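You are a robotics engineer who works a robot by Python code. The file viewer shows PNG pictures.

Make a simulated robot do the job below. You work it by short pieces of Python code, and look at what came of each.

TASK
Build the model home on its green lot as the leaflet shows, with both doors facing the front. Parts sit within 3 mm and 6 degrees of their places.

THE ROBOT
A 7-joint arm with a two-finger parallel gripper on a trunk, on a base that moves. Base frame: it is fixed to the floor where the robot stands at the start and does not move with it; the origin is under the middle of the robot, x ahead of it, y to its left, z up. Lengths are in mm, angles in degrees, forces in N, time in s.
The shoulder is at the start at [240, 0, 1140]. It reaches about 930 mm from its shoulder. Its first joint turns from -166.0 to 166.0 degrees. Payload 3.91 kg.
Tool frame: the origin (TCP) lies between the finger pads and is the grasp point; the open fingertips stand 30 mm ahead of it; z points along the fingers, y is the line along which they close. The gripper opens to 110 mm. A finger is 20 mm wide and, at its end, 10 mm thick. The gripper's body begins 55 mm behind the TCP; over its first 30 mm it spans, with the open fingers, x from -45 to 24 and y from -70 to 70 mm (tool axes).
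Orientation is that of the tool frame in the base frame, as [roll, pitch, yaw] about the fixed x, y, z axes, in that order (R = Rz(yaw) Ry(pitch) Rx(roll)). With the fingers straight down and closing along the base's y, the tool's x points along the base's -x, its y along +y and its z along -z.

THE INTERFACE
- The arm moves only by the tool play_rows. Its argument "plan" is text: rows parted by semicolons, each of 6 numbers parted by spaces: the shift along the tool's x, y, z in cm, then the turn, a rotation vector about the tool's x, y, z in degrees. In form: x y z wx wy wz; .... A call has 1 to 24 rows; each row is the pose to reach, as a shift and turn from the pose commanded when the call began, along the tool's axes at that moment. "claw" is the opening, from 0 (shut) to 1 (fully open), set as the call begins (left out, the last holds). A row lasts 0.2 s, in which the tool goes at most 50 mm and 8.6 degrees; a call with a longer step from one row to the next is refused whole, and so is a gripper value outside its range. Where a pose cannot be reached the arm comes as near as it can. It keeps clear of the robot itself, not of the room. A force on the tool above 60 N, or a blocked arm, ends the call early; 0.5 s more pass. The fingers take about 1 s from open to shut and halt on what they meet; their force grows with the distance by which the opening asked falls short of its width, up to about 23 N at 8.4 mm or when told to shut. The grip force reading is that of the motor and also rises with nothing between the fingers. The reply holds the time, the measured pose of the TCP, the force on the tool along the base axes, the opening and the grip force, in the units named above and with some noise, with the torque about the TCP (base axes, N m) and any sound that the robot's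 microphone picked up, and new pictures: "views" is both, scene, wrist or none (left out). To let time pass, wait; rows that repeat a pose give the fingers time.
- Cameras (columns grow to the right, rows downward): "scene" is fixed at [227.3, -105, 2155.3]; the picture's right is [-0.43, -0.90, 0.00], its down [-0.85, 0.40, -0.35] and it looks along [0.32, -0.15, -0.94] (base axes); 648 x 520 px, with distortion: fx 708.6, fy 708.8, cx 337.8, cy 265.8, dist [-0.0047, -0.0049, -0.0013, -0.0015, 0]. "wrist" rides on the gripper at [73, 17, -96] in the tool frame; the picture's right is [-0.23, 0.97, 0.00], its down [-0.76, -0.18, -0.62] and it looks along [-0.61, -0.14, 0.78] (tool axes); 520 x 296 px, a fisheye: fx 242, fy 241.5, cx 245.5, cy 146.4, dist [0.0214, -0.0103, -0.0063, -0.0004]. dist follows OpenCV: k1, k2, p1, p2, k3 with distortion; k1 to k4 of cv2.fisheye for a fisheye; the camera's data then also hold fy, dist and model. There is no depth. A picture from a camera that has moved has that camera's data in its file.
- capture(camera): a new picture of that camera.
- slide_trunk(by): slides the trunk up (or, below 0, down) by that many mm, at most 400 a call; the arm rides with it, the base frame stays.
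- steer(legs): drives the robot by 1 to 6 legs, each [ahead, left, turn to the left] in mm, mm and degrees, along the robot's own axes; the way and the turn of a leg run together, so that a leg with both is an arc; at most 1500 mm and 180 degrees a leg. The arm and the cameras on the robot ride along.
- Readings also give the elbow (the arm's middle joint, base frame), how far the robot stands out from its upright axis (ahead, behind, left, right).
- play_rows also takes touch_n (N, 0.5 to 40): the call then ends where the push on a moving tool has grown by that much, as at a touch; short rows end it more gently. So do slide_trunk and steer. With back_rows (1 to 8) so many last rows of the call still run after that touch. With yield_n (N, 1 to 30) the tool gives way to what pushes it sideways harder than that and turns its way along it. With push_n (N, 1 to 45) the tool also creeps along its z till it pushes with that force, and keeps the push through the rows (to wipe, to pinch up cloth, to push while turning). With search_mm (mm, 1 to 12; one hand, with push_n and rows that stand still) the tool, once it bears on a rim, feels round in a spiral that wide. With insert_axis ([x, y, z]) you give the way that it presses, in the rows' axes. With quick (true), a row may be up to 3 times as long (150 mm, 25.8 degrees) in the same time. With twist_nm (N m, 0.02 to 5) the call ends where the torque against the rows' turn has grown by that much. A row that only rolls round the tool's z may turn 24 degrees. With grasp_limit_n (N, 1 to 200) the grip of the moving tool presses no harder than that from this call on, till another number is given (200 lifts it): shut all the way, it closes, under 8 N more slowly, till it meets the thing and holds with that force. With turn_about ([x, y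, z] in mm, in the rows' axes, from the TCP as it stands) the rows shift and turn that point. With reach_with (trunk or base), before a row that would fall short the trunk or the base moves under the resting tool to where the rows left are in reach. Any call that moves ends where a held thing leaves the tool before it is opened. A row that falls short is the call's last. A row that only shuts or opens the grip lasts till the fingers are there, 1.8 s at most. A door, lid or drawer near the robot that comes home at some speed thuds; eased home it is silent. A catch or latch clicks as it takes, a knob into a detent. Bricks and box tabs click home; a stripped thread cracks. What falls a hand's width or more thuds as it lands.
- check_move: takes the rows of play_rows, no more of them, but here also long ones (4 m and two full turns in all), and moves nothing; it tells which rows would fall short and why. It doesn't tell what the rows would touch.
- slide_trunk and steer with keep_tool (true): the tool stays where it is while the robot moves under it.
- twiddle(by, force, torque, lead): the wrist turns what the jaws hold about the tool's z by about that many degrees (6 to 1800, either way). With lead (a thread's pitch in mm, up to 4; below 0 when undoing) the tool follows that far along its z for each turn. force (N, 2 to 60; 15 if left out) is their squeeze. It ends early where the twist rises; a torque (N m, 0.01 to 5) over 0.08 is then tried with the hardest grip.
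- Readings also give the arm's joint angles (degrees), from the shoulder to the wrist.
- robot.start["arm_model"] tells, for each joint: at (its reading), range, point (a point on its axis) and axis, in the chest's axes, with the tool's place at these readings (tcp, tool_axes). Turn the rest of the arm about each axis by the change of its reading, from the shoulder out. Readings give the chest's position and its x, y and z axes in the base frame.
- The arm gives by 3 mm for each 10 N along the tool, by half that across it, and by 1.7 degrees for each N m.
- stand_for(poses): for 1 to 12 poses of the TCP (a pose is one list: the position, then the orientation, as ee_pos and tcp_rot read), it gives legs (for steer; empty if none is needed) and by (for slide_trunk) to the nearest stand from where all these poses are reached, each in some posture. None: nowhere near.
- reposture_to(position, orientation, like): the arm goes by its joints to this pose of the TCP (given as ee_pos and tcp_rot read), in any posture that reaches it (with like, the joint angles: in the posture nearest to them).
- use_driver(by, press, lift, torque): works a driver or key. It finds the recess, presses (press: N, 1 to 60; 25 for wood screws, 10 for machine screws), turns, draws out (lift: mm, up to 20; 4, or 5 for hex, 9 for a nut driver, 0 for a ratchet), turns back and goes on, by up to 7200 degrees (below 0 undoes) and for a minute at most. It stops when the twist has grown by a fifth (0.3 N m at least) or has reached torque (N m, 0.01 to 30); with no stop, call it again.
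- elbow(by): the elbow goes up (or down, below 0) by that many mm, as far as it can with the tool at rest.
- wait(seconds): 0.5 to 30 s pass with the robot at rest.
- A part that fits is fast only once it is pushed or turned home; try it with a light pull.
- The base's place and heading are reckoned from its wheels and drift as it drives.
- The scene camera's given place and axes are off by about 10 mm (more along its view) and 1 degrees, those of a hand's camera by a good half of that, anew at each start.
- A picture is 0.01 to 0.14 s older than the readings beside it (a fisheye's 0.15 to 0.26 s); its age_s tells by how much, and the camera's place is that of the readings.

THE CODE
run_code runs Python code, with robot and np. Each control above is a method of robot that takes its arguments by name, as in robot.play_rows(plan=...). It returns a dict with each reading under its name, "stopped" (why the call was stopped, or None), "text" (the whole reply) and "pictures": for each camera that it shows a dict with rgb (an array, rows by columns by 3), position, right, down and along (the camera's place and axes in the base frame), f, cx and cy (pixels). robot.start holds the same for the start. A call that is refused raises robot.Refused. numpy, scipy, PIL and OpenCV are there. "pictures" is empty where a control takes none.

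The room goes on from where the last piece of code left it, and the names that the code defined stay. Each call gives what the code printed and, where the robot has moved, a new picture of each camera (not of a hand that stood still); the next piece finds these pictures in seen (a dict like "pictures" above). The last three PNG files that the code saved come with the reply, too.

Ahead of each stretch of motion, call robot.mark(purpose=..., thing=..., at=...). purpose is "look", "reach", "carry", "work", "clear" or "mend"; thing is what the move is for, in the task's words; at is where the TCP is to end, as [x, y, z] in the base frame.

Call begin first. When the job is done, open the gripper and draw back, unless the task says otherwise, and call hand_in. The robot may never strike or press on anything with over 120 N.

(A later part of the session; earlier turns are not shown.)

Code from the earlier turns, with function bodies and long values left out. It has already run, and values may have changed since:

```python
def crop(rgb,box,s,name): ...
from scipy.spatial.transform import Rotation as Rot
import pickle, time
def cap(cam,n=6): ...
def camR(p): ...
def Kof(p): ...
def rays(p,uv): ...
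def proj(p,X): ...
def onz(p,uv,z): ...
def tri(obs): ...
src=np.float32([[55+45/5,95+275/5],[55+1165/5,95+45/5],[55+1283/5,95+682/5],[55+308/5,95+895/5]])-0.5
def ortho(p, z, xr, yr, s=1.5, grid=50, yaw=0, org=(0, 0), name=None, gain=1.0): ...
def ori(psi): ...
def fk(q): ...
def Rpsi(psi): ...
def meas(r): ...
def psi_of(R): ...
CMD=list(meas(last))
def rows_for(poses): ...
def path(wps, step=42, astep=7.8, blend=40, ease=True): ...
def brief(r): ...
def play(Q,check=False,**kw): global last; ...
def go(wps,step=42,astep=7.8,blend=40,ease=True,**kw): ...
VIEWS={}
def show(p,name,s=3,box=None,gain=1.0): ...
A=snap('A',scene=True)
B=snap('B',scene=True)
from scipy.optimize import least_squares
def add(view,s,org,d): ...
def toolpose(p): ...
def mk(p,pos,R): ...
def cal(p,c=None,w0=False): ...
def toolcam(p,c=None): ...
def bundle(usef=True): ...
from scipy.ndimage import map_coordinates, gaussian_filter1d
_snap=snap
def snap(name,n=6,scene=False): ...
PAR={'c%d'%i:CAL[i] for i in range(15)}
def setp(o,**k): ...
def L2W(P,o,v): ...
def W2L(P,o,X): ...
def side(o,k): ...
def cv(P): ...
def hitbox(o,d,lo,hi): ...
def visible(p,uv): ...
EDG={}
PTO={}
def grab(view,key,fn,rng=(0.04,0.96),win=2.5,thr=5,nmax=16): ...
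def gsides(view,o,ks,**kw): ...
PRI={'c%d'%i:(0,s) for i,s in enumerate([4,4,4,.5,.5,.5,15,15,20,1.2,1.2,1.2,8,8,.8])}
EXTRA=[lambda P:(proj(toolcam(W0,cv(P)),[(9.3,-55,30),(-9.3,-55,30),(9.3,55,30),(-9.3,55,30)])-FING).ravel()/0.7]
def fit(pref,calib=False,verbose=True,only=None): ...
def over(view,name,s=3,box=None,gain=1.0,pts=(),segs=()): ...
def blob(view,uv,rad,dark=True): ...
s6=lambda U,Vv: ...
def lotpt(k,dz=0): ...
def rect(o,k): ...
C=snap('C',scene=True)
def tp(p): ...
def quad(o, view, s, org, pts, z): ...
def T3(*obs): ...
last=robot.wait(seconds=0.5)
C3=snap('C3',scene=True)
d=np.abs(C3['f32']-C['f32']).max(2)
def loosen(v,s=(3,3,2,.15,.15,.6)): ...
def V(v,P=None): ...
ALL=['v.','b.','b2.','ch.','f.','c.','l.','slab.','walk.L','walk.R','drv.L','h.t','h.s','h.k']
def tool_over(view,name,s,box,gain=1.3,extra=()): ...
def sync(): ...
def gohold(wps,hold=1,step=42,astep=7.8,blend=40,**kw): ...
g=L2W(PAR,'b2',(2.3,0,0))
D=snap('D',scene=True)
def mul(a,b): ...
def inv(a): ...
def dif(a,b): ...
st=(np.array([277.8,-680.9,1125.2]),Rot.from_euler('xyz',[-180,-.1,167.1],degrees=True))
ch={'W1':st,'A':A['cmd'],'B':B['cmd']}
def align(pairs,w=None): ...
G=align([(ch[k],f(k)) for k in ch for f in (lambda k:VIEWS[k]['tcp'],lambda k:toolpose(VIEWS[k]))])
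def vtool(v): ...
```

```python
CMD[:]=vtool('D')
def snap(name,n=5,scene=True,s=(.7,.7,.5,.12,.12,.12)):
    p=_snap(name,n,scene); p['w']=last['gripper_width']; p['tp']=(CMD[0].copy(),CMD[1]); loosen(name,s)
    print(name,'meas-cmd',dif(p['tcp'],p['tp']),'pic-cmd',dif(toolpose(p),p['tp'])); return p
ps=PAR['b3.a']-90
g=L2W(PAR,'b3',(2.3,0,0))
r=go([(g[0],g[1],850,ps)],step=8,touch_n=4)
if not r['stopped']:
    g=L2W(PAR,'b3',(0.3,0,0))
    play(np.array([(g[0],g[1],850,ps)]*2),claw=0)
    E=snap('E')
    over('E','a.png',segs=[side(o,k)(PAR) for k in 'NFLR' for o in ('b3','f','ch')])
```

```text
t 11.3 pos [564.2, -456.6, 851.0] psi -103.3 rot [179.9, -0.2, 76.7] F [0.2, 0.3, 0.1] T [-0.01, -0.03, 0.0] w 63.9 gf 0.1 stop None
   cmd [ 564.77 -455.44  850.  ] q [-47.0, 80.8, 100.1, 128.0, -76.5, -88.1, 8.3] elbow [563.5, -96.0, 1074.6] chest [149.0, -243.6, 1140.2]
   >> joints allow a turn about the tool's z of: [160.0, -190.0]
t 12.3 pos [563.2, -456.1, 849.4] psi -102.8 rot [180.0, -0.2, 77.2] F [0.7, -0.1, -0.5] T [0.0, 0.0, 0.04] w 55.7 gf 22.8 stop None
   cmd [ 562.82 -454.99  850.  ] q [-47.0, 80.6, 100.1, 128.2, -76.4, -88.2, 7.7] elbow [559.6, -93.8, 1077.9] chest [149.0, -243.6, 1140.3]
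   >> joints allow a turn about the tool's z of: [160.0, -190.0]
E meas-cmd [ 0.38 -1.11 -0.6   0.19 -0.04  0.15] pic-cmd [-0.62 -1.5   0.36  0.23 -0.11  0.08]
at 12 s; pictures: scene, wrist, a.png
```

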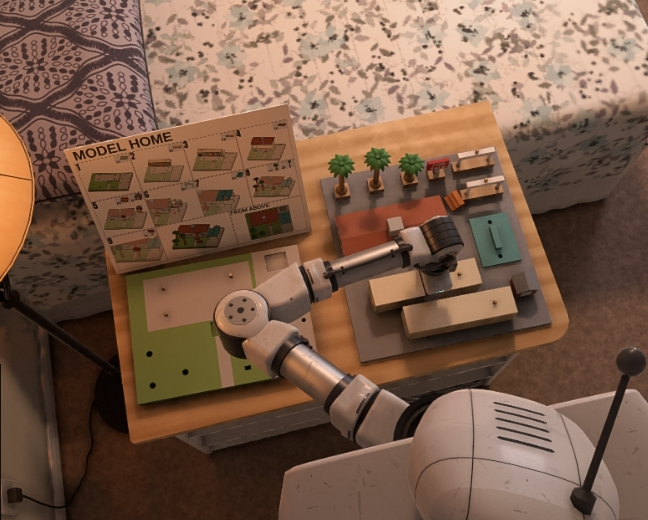

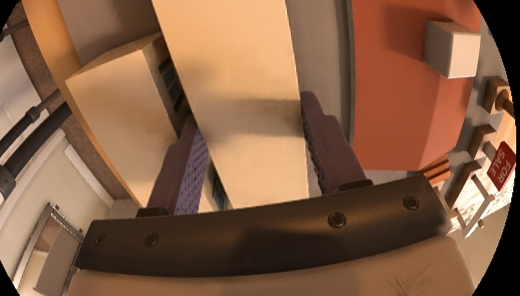

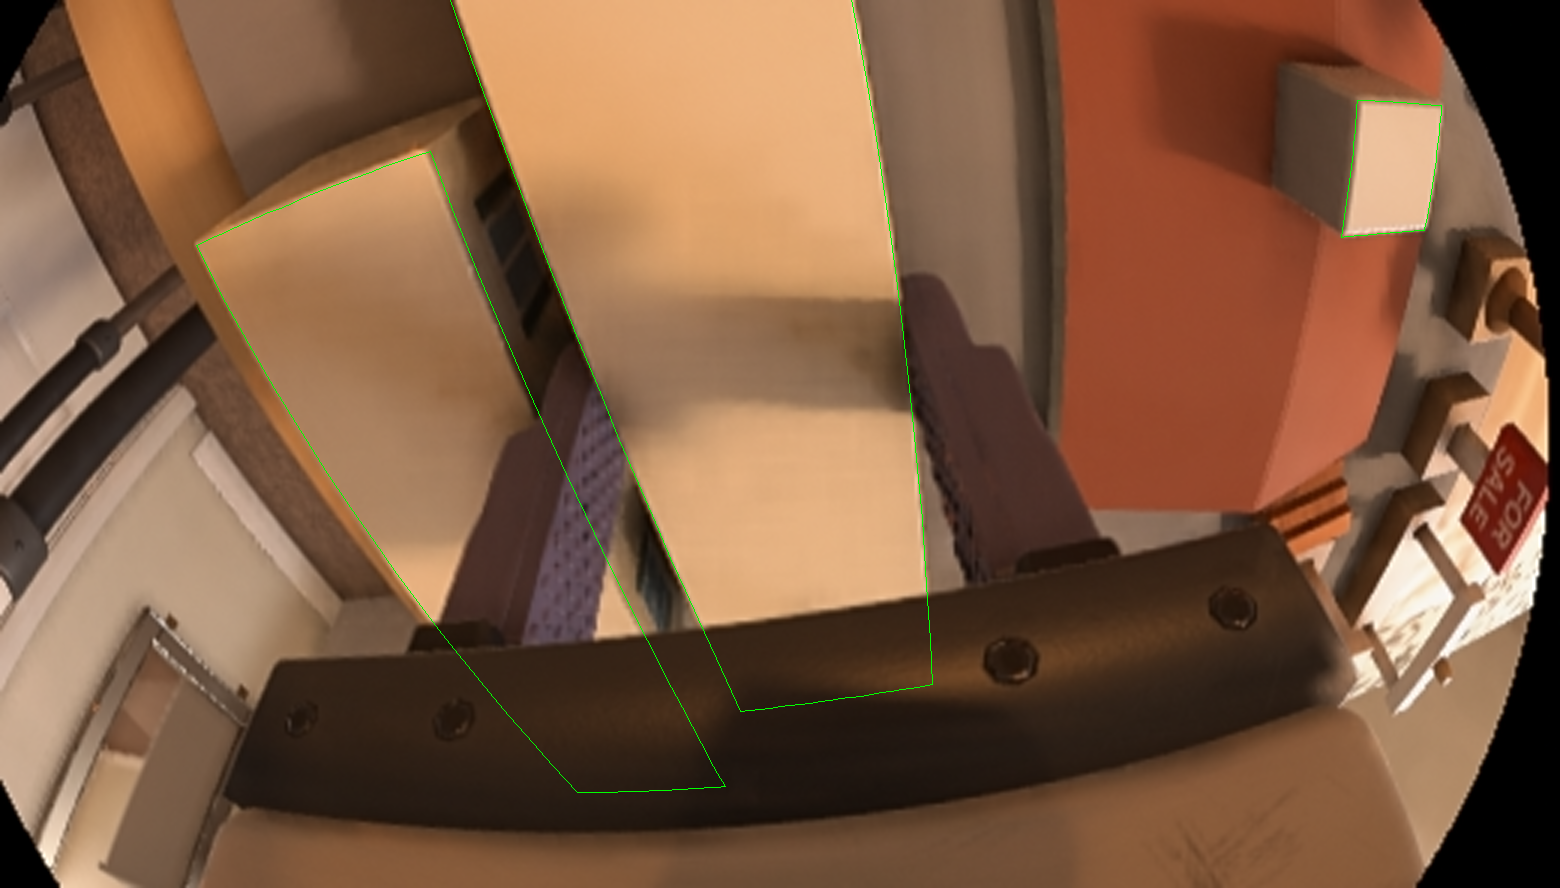

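```python
for o,ks in (('f','NL'),('ch','NFLR')): gsides('E',o,ks,win=2)
fit(['v.E%d'%i for i in range(6)])
GR=W2L(PAR,'b3',vtool('E')[0]); print('grip',GR)
d=rays(V('S'),src); o=V('S')['position']
# parallelogram: t0 d0 + t2 d2 = t1 d1 + t3 d3
t=np.linalg.svd(np.array([d[0],-d[1],d[2],-d[3]]).T)[2][-1]; t=t/t[2]*(790-o[2])/d[2,2]
LEAF=o+d*t[:,None]; print(W2L(PAR,'l',LEAF))
print(W2L(PAR,'l',T3(('S',5,(55,95),(1283,682)),('W1',5,(250,30),(940,612)))[0]))
print(W2L(PAR,'l',T3(('S',5,(55,95),(1038,228)),('W1',5,(250,30),(1103,962)))[0]))
def LW(x,y,z,ps): 
    g=L2W(PAR,'l',(x,y,0)); return (g[0],g[1],z,PAR['l.a']+ps)
wp=[(CMD[0][0],CMD[0][1],940,ps),LW(30,-50,935,-90),LW(40,30,910,-90)]
go(wp,blend=[28,50],check=True); print(path(wp,blend=[28,50]))
```

```text
v.E0=0.00(0.70), v.E1=0.00(0.70), v.E2=0.00(0.50), v.E3=0.00(0.12), v.E4=0.00(0.12), v.E5=0.00(0.12)
Traceback (most recent call last):
  File "code20", line 3, in <module>
    fit(['v.E%d'%i for i in range(6)])
    ~~~^^^^^^^^^^^^^^^^^^^^^^^^^^^^^^^
  File "code9", line 78, in fit
    print('bad:',{k:round(float(np.sqrt(np.mean(v**2))),2) for k,v in res.items() if np.sqrt(np.mean(v**2))>0.45},'rms %.2f'%np.sqrt(np.mean(np.concatenate(list(res.values()))**2)))
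                                                                                                                                             ~~~~~~~~~~~~~~^^^^^^^^^^^^^^^^^^^^
ValueError: need at least one array to concatenate
at 12 s; pictures: none, as the robot has not moved
```

```python
def fit(pref,calib=False,verbose=True,only=None,prt=None):
    free=[k for k in PAR if any(k==q or (q.endswith('.') and k.startswith(q)) or (q.endswith('*') and k.startswith(q[:-1])) or (k.startswith('v.') and k[:-1]==q) for q in pref)]+(['c%d'%i for i in range(15)] if calib else [])
    Q=dict(PAR)
    for i,k in enumerate(free): Q[k]+=0.1+0.013*i
    def dep(k,fn): return (only is None or k[0] in only) and (calib or 'v.%s0'%k[0] in free or np.abs(np.array(fn(Q))-np.array(fn(PAR))).max()>1e-9)
    E={k:e for k,e in EDG.items() if dep(k,e[0])}; T={k:e for k,e in PTO.items() if dep(k,e[0])}
    loc={k:rays(VIEWS[k[0]],e[1])@camR(VIEWS[k[0]]) for k,e in E.items()}
    vs={k[0] for k in list(E)+list(T)}; cache={}
    def VC(v,P,c):
        key=(v,c)+tuple(P.get('v.%s%d'%(v,i),0) for i in range(6))
        if key not in cache:
            p=V(v,P); cache[key]=(p,np.array([p['right'],p['down'],p['along']]))
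        return cache[key]
    def f(x,split=False):
        P=dict(PAR); P.update(zip(free,x)); c=tuple(cv(P)); C={v:VC(v,P,c) for v in vs}; out={}
        for k,e in E.items():
            p,M=C[k[0]]; a,b=e[0](P); a=a-p['position']; b=b-p['position']; n=np.array([a[1]*b[2]-a[2]*b[1],a[2]*b[0]-a[0]*b[2],a[0]*b[1]-a[1]*b[0]])
            out[k]=loc[k]@(M@n)*(p['f']/np.sqrt(n@n))
        for k,e in T.items(): out[k]=(proj(C[k[0]][0],e[0](P))[0]-e[1])
        if split: return out
        o=[out[k]/(0.2*np.sqrt(max(1,len(out[k])/4))) for k in E]+[out[k]/T[k][2] for k in T]+[[(P[k]-PRI[k][0])/PRI[k][1] if k in PRI else (P[k]-PAR[k])/30 for k in free]]+[np.atleast_1d(g(P)) for g in (EXTRA if calib else EXTRA[1:])]
        return np.concatenate(o)
    s=least_squares(f,[PAR[k] for k in free],loss='soft_l1',x_scale='jac',ftol=1e-4,max_nfev=25); sd=np.sqrt(np.diag(np.linalg.inv(s.jac.T@s.jac)))
    res=f(s.x,True); PAR.update(zip(free,s.x))
    if verbose:
        print(', '.join('%s=%.2f(%.2f)'%(k,PAR[k],d) for k,d in zip(free,sd) if prt is None or k.startswith(tuple(prt))))
        if res: print('bad:',{k:round(float(np.sqrt(np.mean(v**2))),2) for k,v in res.items() if np.sqrt(np.mean(v**2))>0.5},'rms %.2f'%np.sqrt(np.mean(np.concatenate(list(res.values()))**2)),'n',len(res))
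fit(['v.E'])
GR=W2L(PAR,'b3',vtool('E')[0]); print('grip',GR)
d=rays(V('S'),src); o=V('S')['position']
t=np.linalg.svd(np.array([d[0],-d[1],d[2],-d[3]]).T)[2][-1]; t=t/t[2]*(790-o[2])/d[2,2]
LEAF=o+d*t[:,None]; print(W2L(PAR,'l',LEAF))
print(W2L(PAR,'l',T3(('S',5,(55,95),(1283,682)),('W1',5,(250,30),(940,612)))[0]))
print(W2L(PAR,'l',T3(('S',5,(55,95),(1038,228)),('W1',5,(250,30),(1103,962)))[0]))
def LW(x,y,z,ps): 
    g=L2W(PAR,'l',(x,y,0)); return (g[0],g[1],z,PAR['l.a']+ps)
wp=[(CMD[0][0],CMD[0][1],940,ps),LW(30,-50,935,-90),LW(40,30,910,-90)]
go(wp,blend=[28,50],check=True); print(path(wp,blend=[28,50]))
```

```text
v.E0=-1.33(0.31), v.E1=-0.28(0.11), v.E2=-0.75(0.10), v.E3=-0.14(0.16), v.E4=-0.55(0.14), v.E5=0.37(0.05)
bad: {} rms 0.17 n 6
grip [-0.93 -0.57 14.4 ]
[[ 298.24  206.3   248.03]
 [ 314.28 -211.41  247.33]
 [ 163.41 -215.92  -10.42]
 [ 147.37  201.79   -9.73]]
[ 168.26 -216.61  -19.46]
[ 284.22 -151.02  183.92]
15 every row is in reach
[[ 562.82 -454.99  866.21 -102.95]
 [ 562.82 -454.99  898.63 -102.95]
 [ 566.53 -445.07  935.65 -102.99]
 [ 580.51 -407.77  939.32 -103.16]
 [ 594.73 -369.82  938.78 -103.33]
 [ 608.95 -331.88  938.23 -103.5 ]
 [ 623.18 -293.93  937.69 -103.68]
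 [ 637.4  -255.98  937.14 -103.85]
 [ 651.62 -218.03  936.6  -104.02]
 [ 665.84 -180.08  936.05 -104.19]
 [ 680.07 -142.15  935.28 -104.36]
 [ 694.43 -104.52  930.96 -104.48]
 [ 708.8   -67.74  921.94 -104.52]
 [ 718.8   -42.54  913.6  -104.52]
 [ 723.09  -31.74  910.   -104.52]]
at 12 s; pictures: scene, wrist
```

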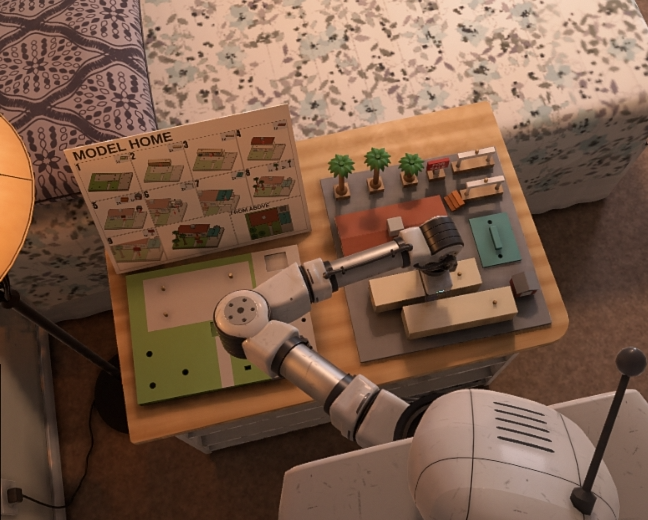

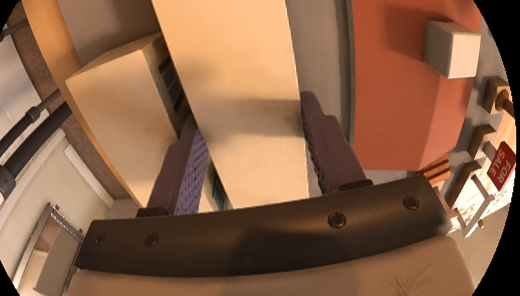

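```python
robot.mark(purpose="carry",thing="back wall block",at=list(LW(91,36.3,867,0)[:3]))
gohold(wp,hold=1,blend=[25,50])
F=snap('F')
def lotsegs(): return [side('l',k)(PAR) for k in 'NFLR']+[rect(o,k)(PAR) for k in 'NFLR' for o in ('slab','pk1','pk2','walk')]+[rect('drv','L')(PAR)]
HOLES=['t1','t2','t3','sg','kFL','kFR','kNL','kNR']; PEGS=['pFL','pFR','pNL','pNR']
over('F','a.png',segs=lotsegs(),pts=[lotpt(k)(PAR) for k in HOLES+PEGS])
```

```text
t 15.8 pos [722.3, -32.5, 909.1] psi -104.6 rot [-179.9, 0.0, 75.4] F [0.6, -0.4, -2.5] T [-0.02, -0.01, -0.02] w 55.7 gf 23.1 stop None
   cmd [723.09 -31.74 910.  ] q [-87.7, 85.6, 89.5, 97.2, -85.7, -91.1, 82.3] elbow [376.2, 70.0, 1112.1] chest [150.7, -242.6, 1137.9]
   >> joints allow a turn about the tool's z of: [90.0, -260.0]
F meas-cmd [-0.79 -0.76 -0.9   0.03  0.1  -0.08] pic-cmd [-0.51 -0.34  0.02  0.09  0.05 -0.09]
at 16 s; pictures: scene, wrist, a.png
```

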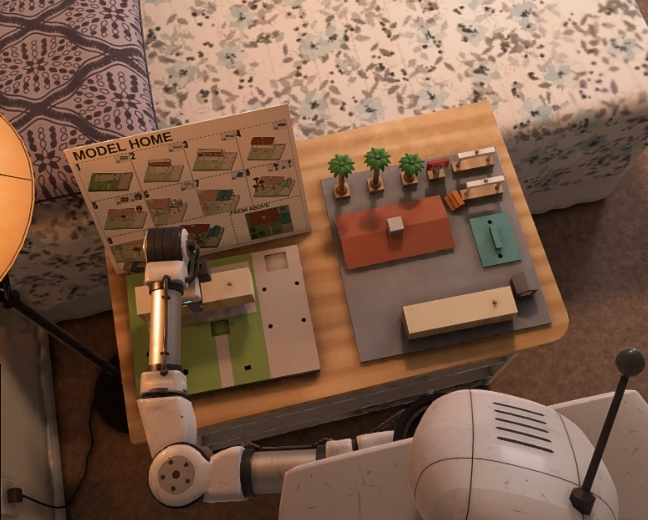

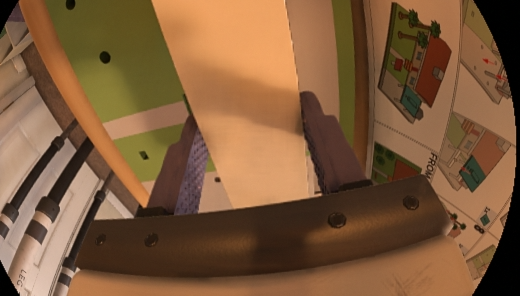

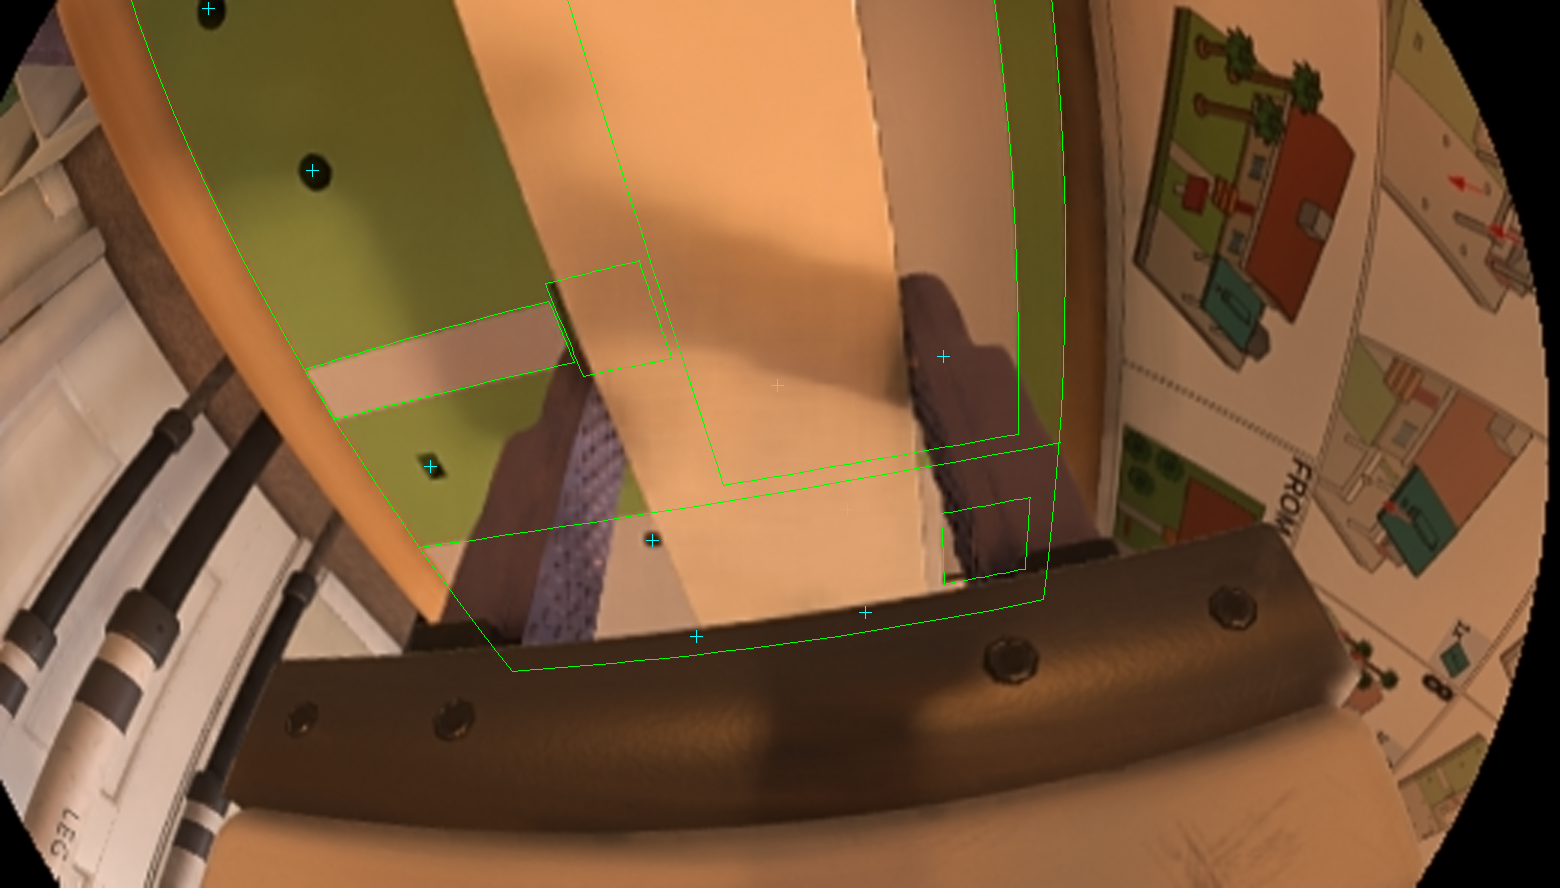

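```python
def rob(r): return np.sign(r)*np.sqrt(2*(np.sqrt(1+r*r)-1))
def fit(pref,calib=False,verbose=True,only=None,prt=None):
    free=[k for k in PAR if any(k==q or (q.endswith('.') and k.startswith(q)) or (q.endswith('*') and k.startswith(q[:-1])) or (k.startswith('v.') and k[:-1]==q) for q in pref)]+(['c%d'%i for i in range(15)] if calib else [])
    Q=dict(PAR)
    for i,k in enumerate(free): Q[k]+=0.1+0.013*i
    def dep(k,fn): return (only is None or k[0] in only) and (calib or 'v.%s0'%k[0] in free or np.abs(np.array(fn(Q))-np.array(fn(PAR))).max()>1e-9)
    E={k:e for k,e in EDG.items() if dep(k,e[0])}; T={k:e for k,e in PTO.items() if dep(k,e[0])}
    loc={k:rays(VIEWS[k[0]],e[1])@camR(VIEWS[k[0]]) for k,e in E.items()}
    sg={k:(0.35 if VIEWS[k[0]]['model']=='fisheye' else 0.15)*np.sqrt(max(1,len(e[1])/3)) for k,e in E.items()}
    vs={k[0] for k in list(E)+list(T)}; cache={}
    def VC(v,P,c):
        key=(v,c)+tuple(P.get('v.%s%d'%(v,i),0) for i in range(6))
        if key not in cache:
            p=V(v,P); cache[key]=(p,np.array([p['right'],p['down'],p['along']]))
        return cache[key]
    def f(x,split=False):
        P=dict(PAR); P.update(zip(free,x)); c=tuple(cv(P)); C={v:VC(v,P,c) for v in vs}; out={}
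        for k,e in E.items():
            p,M=C[k[0]]; a,b=e[0](P); a=a-p['position']; b=b-p['position']; n=np.array([a[1]*b[2]-a[2]*b[1],a[2]*b[0]-a[0]*b[2],a[0]*b[1]-a[1]*b[0]])
            out[k]=loc[k]@(M@n)*(p['f']/np.sqrt(n@n))
        for k,e in T.items(): out[k]=(proj(C[k[0]][0],e[0](P))[0]-e[1])
        if split: return out
        o=[rob(out[k]/sg[k]) for k in E]+[rob(out[k]/T[k][2]) for k in T]+[[(P[k]-PRI[k][0])/PRI[k][1] if k in PRI else (P[k]-PAR[k])/30 for k in free]]+[np.atleast_1d(g(P)) for g in (EXTRA if calib else EXTRA[1:])]
        return np.concatenate(o)
    s=least_squares(f,[PAR[k] for k in free],x_scale='jac',ftol=1e-4,max_nfev=15,diff_step=None); sd=np.sqrt(np.diag(np.linalg.inv(s.jac.T@s.jac)))
    res=f(s.x,True); PAR.update(zip(free,s.x))
    if verbose:
        print(', '.join('%s=%.2f(%.2f)'%(k,PAR[k],d) for k,d in zip(free,sd) if prt is None or k.startswith(tuple(prt))))
        if res: print('bad:',{k:round(float(np.sqrt(np.mean(v**2))),2) for k,v in res.items() if np.sqrt(np.mean(v**2))>0.6},'rms %.2f'%np.sqrt(np.mean(np.concatenate(list(res.values()))**2)),'n',len(res))
HD=dict(t1=6,t2=6,t3=6,sg=7.5,kFL=4,kFR=4,kNL=4,kNR=4)
def ghole(view,k):
    # dark blob centroid, in the lot's plane
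    p=V(view); c=np.array([PAR['h.'+k+'x'],PAR['h.'+k+'y']]); rad=HD[k]+3; g=p['f32'].mean(2)
    for it in range(3):
        xx,yy=np.mgrid[-rad-2:rad+2.01:.25,-rad-2:rad+2.01:.25]; X=L2W(PAR,'l',(c[0]+xx.ravel(),c[1]+yy.ravel(),0*xx.ravel())).T
        uv=proj(p,X); v=map_coordinates(g,[uv[:,1],uv[:,0]],order=1,mode='nearest').reshape(xx.shape); rr=np.hypot(xx,yy)
        bg=np.median(v[(rr>rad)&(rr<rad+2)]); lo=np.percentile(v[rr<rad],10); w=np.clip(((bg-v)/(bg-lo)-.3)/.25,0,1)*(rr<rad)
        c=c+[(w*xx).sum()/w.sum(),(w*yy).sum()/w.sum()]
    PTO[(view,k)]=(lotpt(k),proj(p,L2W(PAR,'l',(c[0],c[1],0)))[0],0.3)
    print(view,k,'off',c-[PAR['h.'+k+'x'],PAR['h.'+k+'y']],'dia %.1f'%(2*np.sqrt(w.sum()/16/np.pi)))
for k in ('t1','sg','kNL'): ghole('F',k)
gsides('F','l','N',thr=3); grab('F','slabF',rect('slab','F'),thr=3)
for k in 'LR': grab('F','walk'+k,rect('walk',k),rng=(.05,.85),thr=3)
ALL=['v.','b.','b2.','b3.','ch.','f.','c.','l.','slab.','walk.L','walk.R','drv.L','h.t*','h.s*','h.k*']
t0=time.time(); fit(ALL,True); print(time.time()-t0)
def heldedge(view,y,z,xr=(-50,60)):
    # lateral place of a long edge of the held part, in the tool frame, if it lies at depth z
    p=toolcam(VIEWS[view],cv(PAR)); xs=np.arange(xr[0],xr[1],1.); s=np.arange(-3,3.01,.05); X,Y=np.meshgrid(xs,y+s,indexing='ij')
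    uv=proj(p,np.c_[X.ravel(),Y.ravel(),np.full(X.size,z)]); pr=np.stack([map_coordinates(p['f32'][...,c],[uv[:,1],uv[:,0]],order=1) for c in range(3)],-1).reshape(X.shape+(3,))
    g=np.linalg.norm(gaussian_filter1d(pr,6,axis=1,order=1),axis=2); yy=y+s[g.argmax(1)]
    q=least_squares(lambda q:q[0]*xs+q[1]-yy,[0,y],loss='cauchy',f_scale=.15).x; return q[1],np.degrees(q[0])
for v in 'EF': print(v,heldedge(v,-28,15),heldedge(v,28,15))
print('grip',W2L(PAR,'b3',vtool('E')[0]),W2L(PAR,'b3',vtool('D')[0]))
over('F','a.png',gain=1.3)
```

```text
F t1 off [ 0.46 -0.64] dia 12.6
F sg off [ 0.65 -0.  ] dia 12.1
F kNL off [0.28 0.58] dia 8.6
b.x=587.11(0.46), b.y=-424.89(0.50), b.a=-13.90(0.13), b.z=835.39(0.67), b.L=220.08(0.35), b.W=56.21(0.15), f.x=481.72(0.49), f.y=-489.09(0.53), f.a=-14.36(0.13), f.z=835.43(0.67), f.L=220.18(0.36), f.W=56.24(0.16), c.x=594.80(0.62), c.y=-643.12(0.66), c.a=-13.87(0.20), c.z=791.58(0.89), c.L=83.13(0.29), c.W=111.41(0.31), l.x=676.54(0.73), l.y=-51.57(0.70), l.a=-14.54(0.11), l.z=800.65(0.80), l.L=360.24(0.69), l.W=270.15(0.58), h.t3x=-39.72(0.32), h.t3y=148.21(0.36), h.t2x=-103.99(0.36), h.t2y=148.01(0.37), h.t1x=-89.86(0.31), h.t1y=82.12(0.27), h.sgx=-104.73(0.34), h.sgy=-40.03(0.31), h.kFLx=50.01(0.31), h.kFLy=-97.14(0.34), h.kFRx=50.15(0.33), h.kFRy=-165.08(0.40), h.kNLx=-29.80(0.29), h.kNLy=-97.09(0.35), h.kNRx=-29.84(0.34), h.kNRy=-165.05(0.42), slab.F=118.20(0.32), slab.N=6.03(0.24), slab.L=146.26(0.36), slab.R=-74.09(0.27), walk.L=15.13(0.23), walk.R=-9.11(0.24), drv.L=-82.28(0.29), b2.x=562.78(0.46), b2.y=-454.67(0.51), b2.a=-13.02(0.13), b2.z=835.38(0.68), b2.L=220.07(0.35), b2.W=56.19(0.16), ch.x=702.15(0.62), ch.y=-459.01(0.60), ch.a=-13.24(0.41), ch.z=834.70(0.87), ch.L=28.53(0.18), ch.W=28.10(0.20), v.W10=-0.25(0.83), v.W11=-0.09(0.78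), v.W12=0.02(0.64), v.W13=0.02(0.10), v.W14=-0.00(0.11), v.W15=-0.03(0.10), v.A0=-0.20(0.70), v.A1=0.37(0.69), v.A2=-0.30(0.58), v.A3=0.03(0.12), v.A4=0.08(0.13), v.A5=-0.05(0.11), v.B0=0.41(0.52), v.B1=-0.55(0.48), v.B2=-0.04(0.42), v.B3=-0.07(0.12), v.B4=-0.07(0.12), v.B5=0.02(0.08), v.C0=0.56(0.46), v.C1=0.48(0.42), v.C2=0.35(0.32), v.C3=0.04(0.14), v.C4=-0.04(0.12), v.C5=-0.07(0.09), v.D0=0.40(0.43), v.D1=0.88(0.41), v.D2=-0.10(0.32), v.D3=0.00(0.14), v.D4=0.00(0.11), v.D5=-0.04(0.08), b3.x=562.71(0.46), b3.y=-454.69(0.52), b3.a=-13.00(0.13), b3.z=835.39(0.68), b3.L=220.07(0.35), b3.W=56.15(0.16), v.E0=-0.33(0.45), v.E1=-0.32(0.41), v.E2=-0.27(0.32), v.E3=-0.02(0.12), v.E4=-0.06(0.11), v.E5=0.15(0.08), v.F0=-0.06(0.64), v.F1=-0.19(0.63), v.F2=0.32(0.44), v.F3=-0.05(0.11), v.F4=0.04(0.11), v.F5=-0.01(0.10), c0=0.48(0.43), c1=-2.71(0.35), c2=2.13(0.53), c3=0.54(0.08), c4=0.03(0.10), c5=-0.09(0.11), c6=-18.33(4.63), c7=-4.52(3.88), c8=21.47(2.29), c9=0.60(0.15), c10=-0.30(0.19), c11=-0.00(0.10), c12=-2.63(1.07), c13=-2.53(1.24), c14=-0.03(0.11)
bad: {} rms 0.15 n 110
1.3685219287872314
E (np.float64(-28.359791247992383), np.float64(0.31211060791850814)) (np.float64(27.845068312566685), np.float64(0.23127272981029978))
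F (np.float64(-28.244672186032556), np.float64(0.12760181893156483)) (np.float64(27.701228920701386), np.float64(0.2796304959228887))
grip [-0.08 -0.66 14.34] [ 2.64 -0.08 36.57]
at 16 s; pictures: a.png
```

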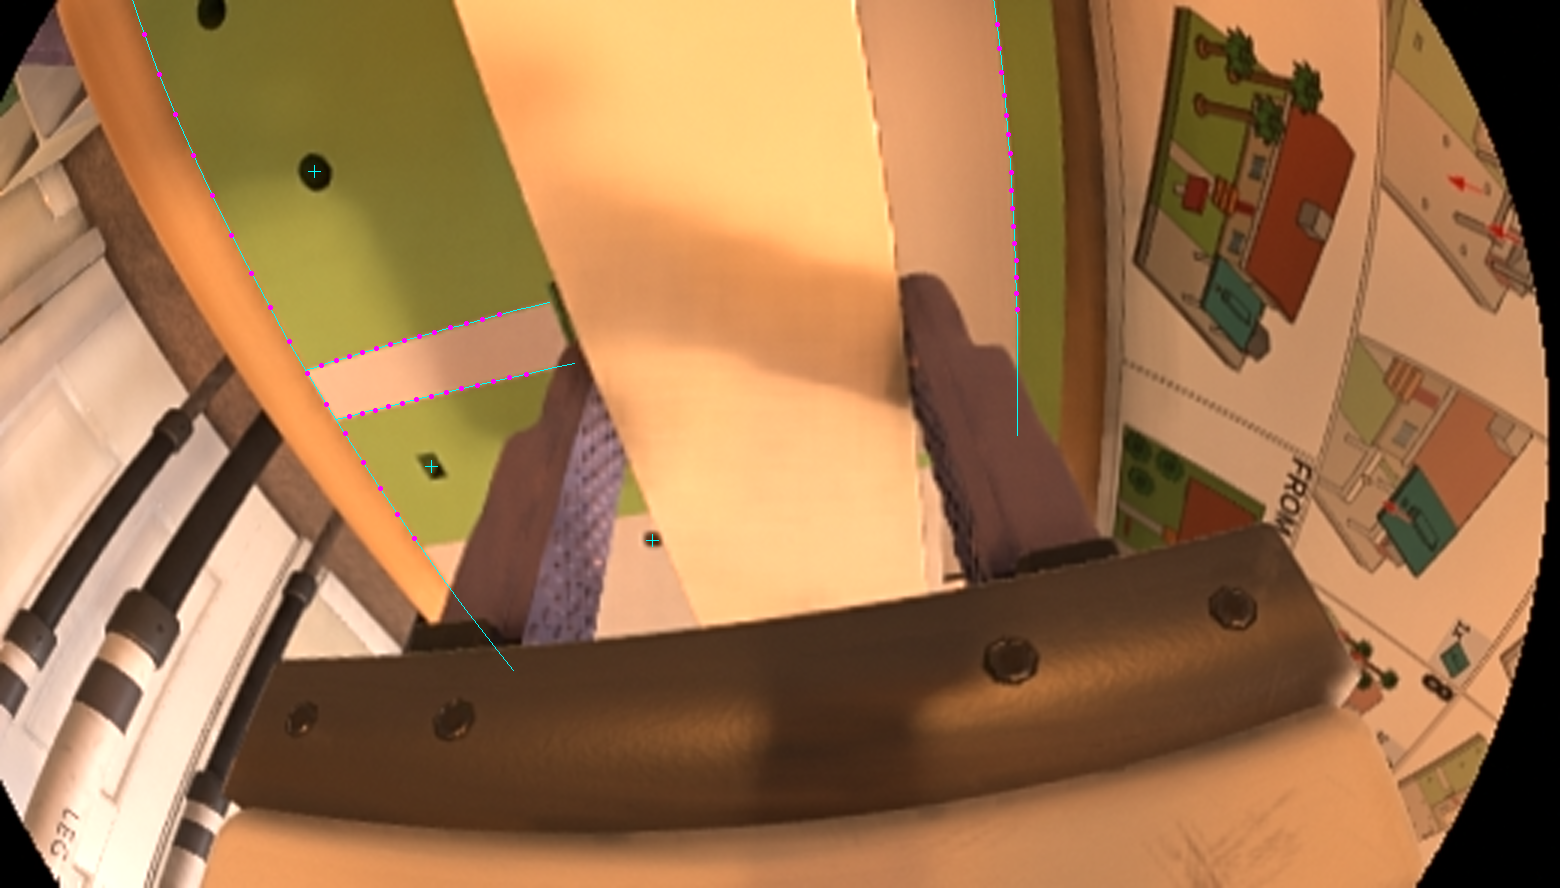

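```python
gohold([LW(90.6,35.6,893,-89.8)],hold=1,step=25)
G_=snap('G')
for k in ('t1','sg'): ghole('G',k)
gsides('G','l','N',thr=3)
for k in 'LR': grab('G','walk'+k,rect('walk',k),rng=(.05,.9),thr=3)
fit(ALL,True,prt=['v.G','l.','c0','c1','c2','c3','c4','c5'])
print(W2L(PAR,'l',vtool('G')[0]),psi_of(vtool('G')[1])-PAR['l.a'])
over('G','a.png',gain=1.3,segs=lotsegs(),pts=[lotpt(k)(PAR) for k in HOLES+PEGS])
```

```text
t 17.1 pos [772.7, -40.1, 894.1] psi -104.7 rot [-180.0, 0.0, 75.3] F [-0.1, 0.2, -1.3] T [0.03, 0.02, 0.01] w 55.7 gf 23.3 stop None
   cmd [773.18 -39.85 893.  ] q [-79.4, 84.1, 89.5, 86.4, -84.0, -90.2, 84.8] elbow [423.1, 47.8, 1104.6] chest [150.7, -242.6, 1137.9]
   >> joints allow a turn about the tool's z of: [80.0, -260.0]
G meas-cmd [-0.48 -0.25  1.1   0.    0.   -0.36] pic-cmd [ 0.12 -0.66  1.21 -0.02  0.14 -0.23]
G t1 off [-0.66 -0.48] dia 12.8
G sg off [-0.16 -0.3 ] dia 12.4
l.x=676.38(0.64), l.y=-51.65(0.60), l.a=-14.51(0.10), l.z=800.76(0.73), l.L=360.13(0.61), l.W=270.07(0.53), v.G0=0.17(0.59), v.G1=0.09(0.54), v.G2=0.00(0.44), v.G3=-0.04(0.11), v.G4=0.00(0.10), v.G5=-0.05(0.10), c0=0.53(0.42), c1=-2.68(0.33), c2=2.17(0.53), c3=0.55(0.08), c4=0.00(0.10), c5=-0.09(0.10), c10=-0.30(0.18), c11=0.01(0.09), c12=-2.84(1.02), c13=-2.61(1.22), c14=-0.02(0.11)
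bad: {} rms 0.15 n 115
[90.9  35.81 92.24] -89.87363078507047
at 17 s; pictures: scene, wrist, a.png
```

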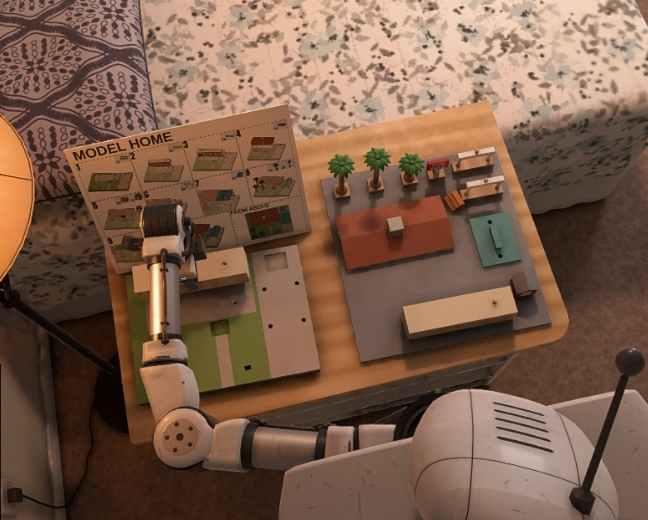

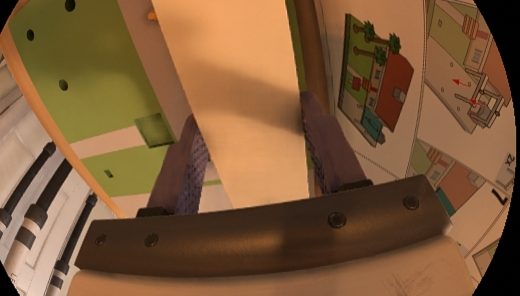

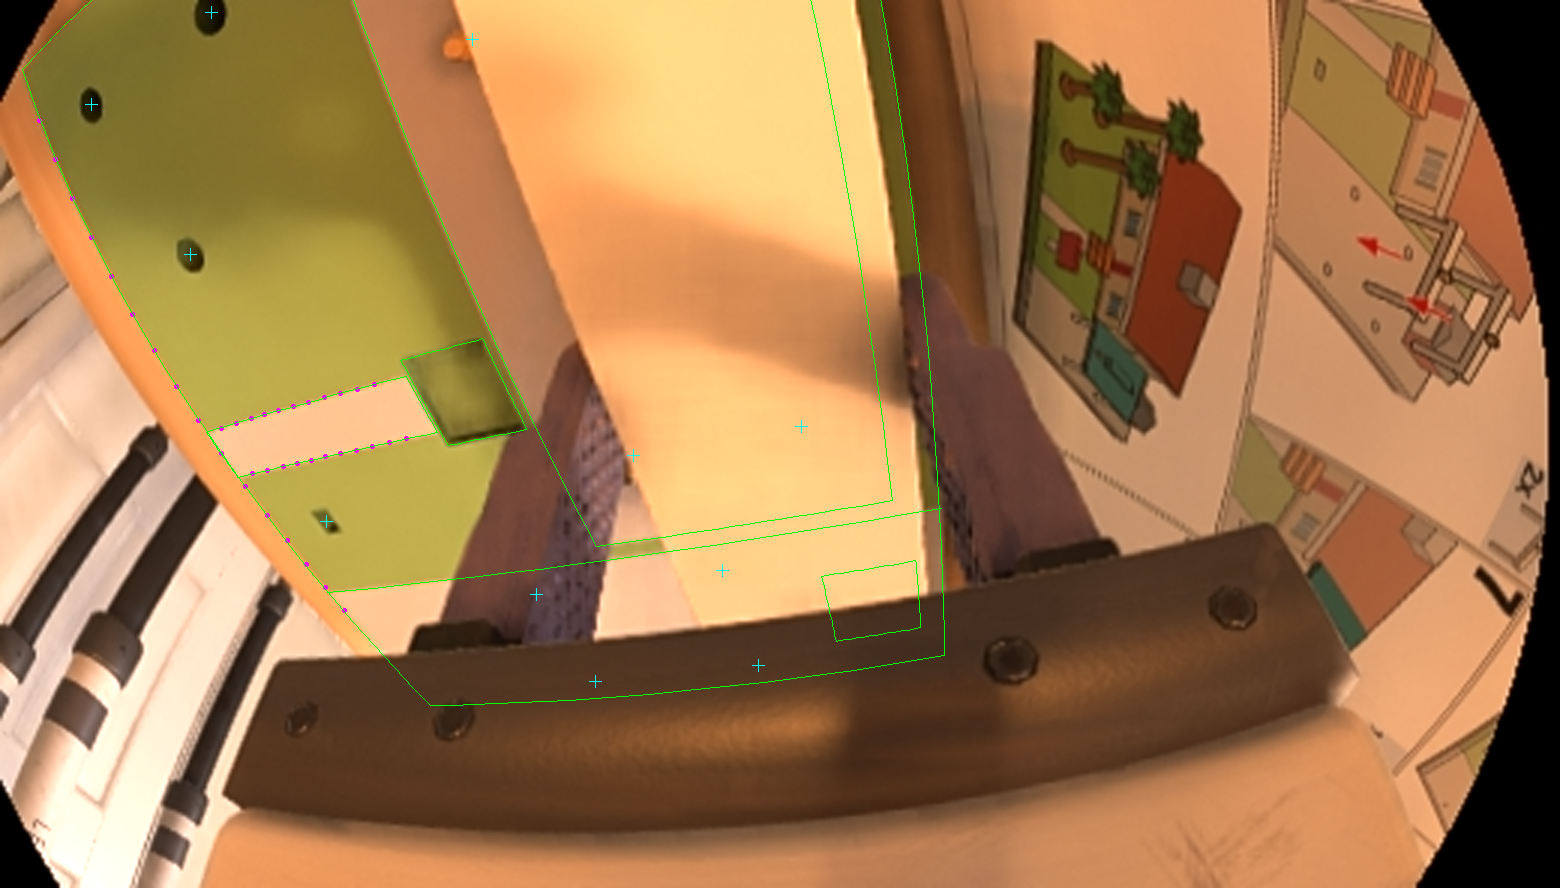

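```python
def height(view,uv,xy,s=3,org=(0,0)):
    p=V(view); d=rays(p,(org[0]+uv[0]/s-.5,org[1]+uv[1]/s-.5))[0]; o=p['position']; t=np.dot(np.array(xy[:2])-o[:2],d[:2])/np.dot(d[:2],d[:2]); X=o+t*d
    return round(X[2],1),round(float(np.linalg.norm(X[:2]-xy[:2])),1)
print('peg top',height('G',(453,49),L2W(PAR,'l',(33.8,106,0))))
print('mat',height('B',(580,128),L2W(PAR,'f',(28,110,0))),height('W1',(383,238),L2W(PAR,'f',(-28,-110,0)),5,(250,30)),height('W1',(950,343),L2W(PAR,'b',(-28,110,0)),5,(250,30)))
CMD[:]=vtool('G')
r=go([LW(90.6,35.6,863,-89.85)],step=4,ease=False,touch_n=6)
H_=snap('H')
over('H','a.png',gain=1.3,segs=lotsegs(),pts=[lotpt(k)(PAR) for k in HOLES+PEGS])
```

```text
peg top (np.float64(814.6), 0.6)
mat (np.float64(792.5), 0.1) (np.float64(792.7), 1.0) (np.float64(785.7), 1.5)
t 19.5 pos [773.4, -40.8, 866.3] psi -104.6 rot [-179.9, 0.0, 75.4] F [0.1, -0.5, -1.5] T [-0.03, 0.06, 0.02] w 55.7 gf 23.0 stop stopped in row 8: the force on the tool changed by as much as was asked; the commanded pose now lies on the row's line, as far along as the tool got
   cmd [773.4 -40.8 866.3] q [-79.4, 82.2, 91.8, 85.9, -82.3, -87.8, 84.9] elbow [422.3, 44.5, 1089.9] chest [150.4, -243.7, 1141.0]
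   >> joints allow a turn about the tool's z of: [80.0, -270.0]
   >> stopped in row 8: the force on the tool changed by as much as was asked; the commanded pose now lies on the row's line, as far along as the tool got
H meas-cmd [0. 0. 0. 0. 0. 0.] pic-cmd [-1.76  0.14  0.53  0.02  0.04 -0.01]
at 20 s; pictures: scene, wrist, a.png
```

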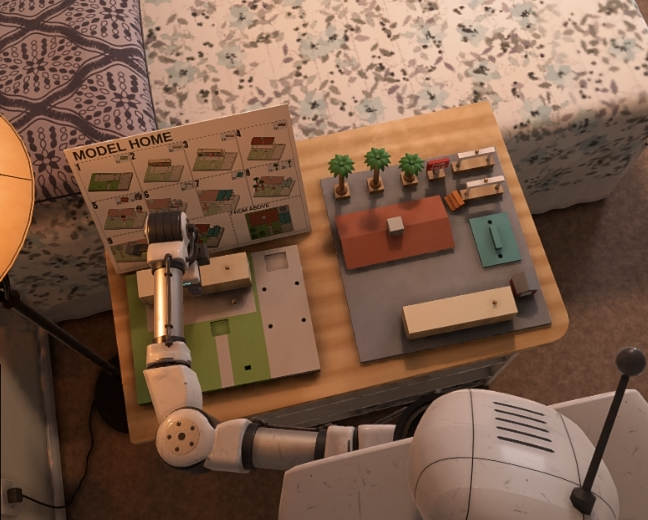

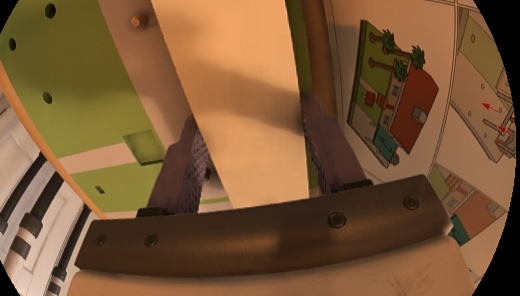

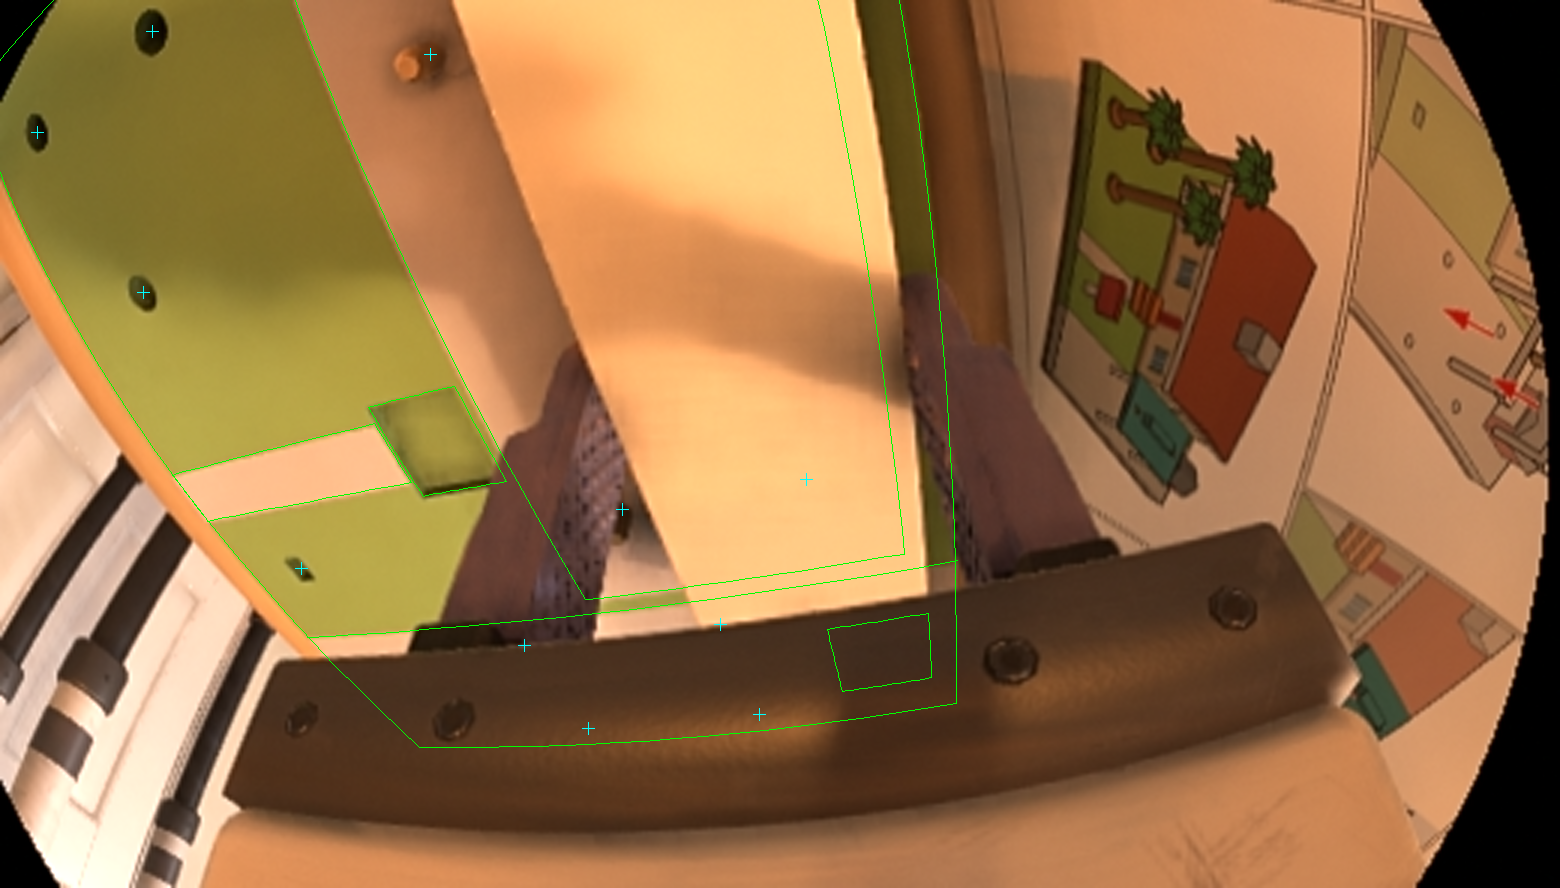

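```python
def boxsegs(o,h):
    sg=[side(o,k)(PAR) for k in 'NFLR']; dz=np.array([0,0,-h])
    return sg+[(a+dz,b+dz) for a,b in sg]
over('B','a.png',8,(120,20,260,120),1.5,segs=boxsegs('f',50)[4:])
over('W1','b.png',8,(290,55,460,140),1.5,segs=boxsegs('f',50)[4:]+boxsegs('b',50)[4:]+boxsegs('c',6)[4:])
show(VIEWS['SH'],'c.png',8,(115,235,290,345),1.6)
```

```text
at 20 s; pictures: a.png, b.png, c.png
```

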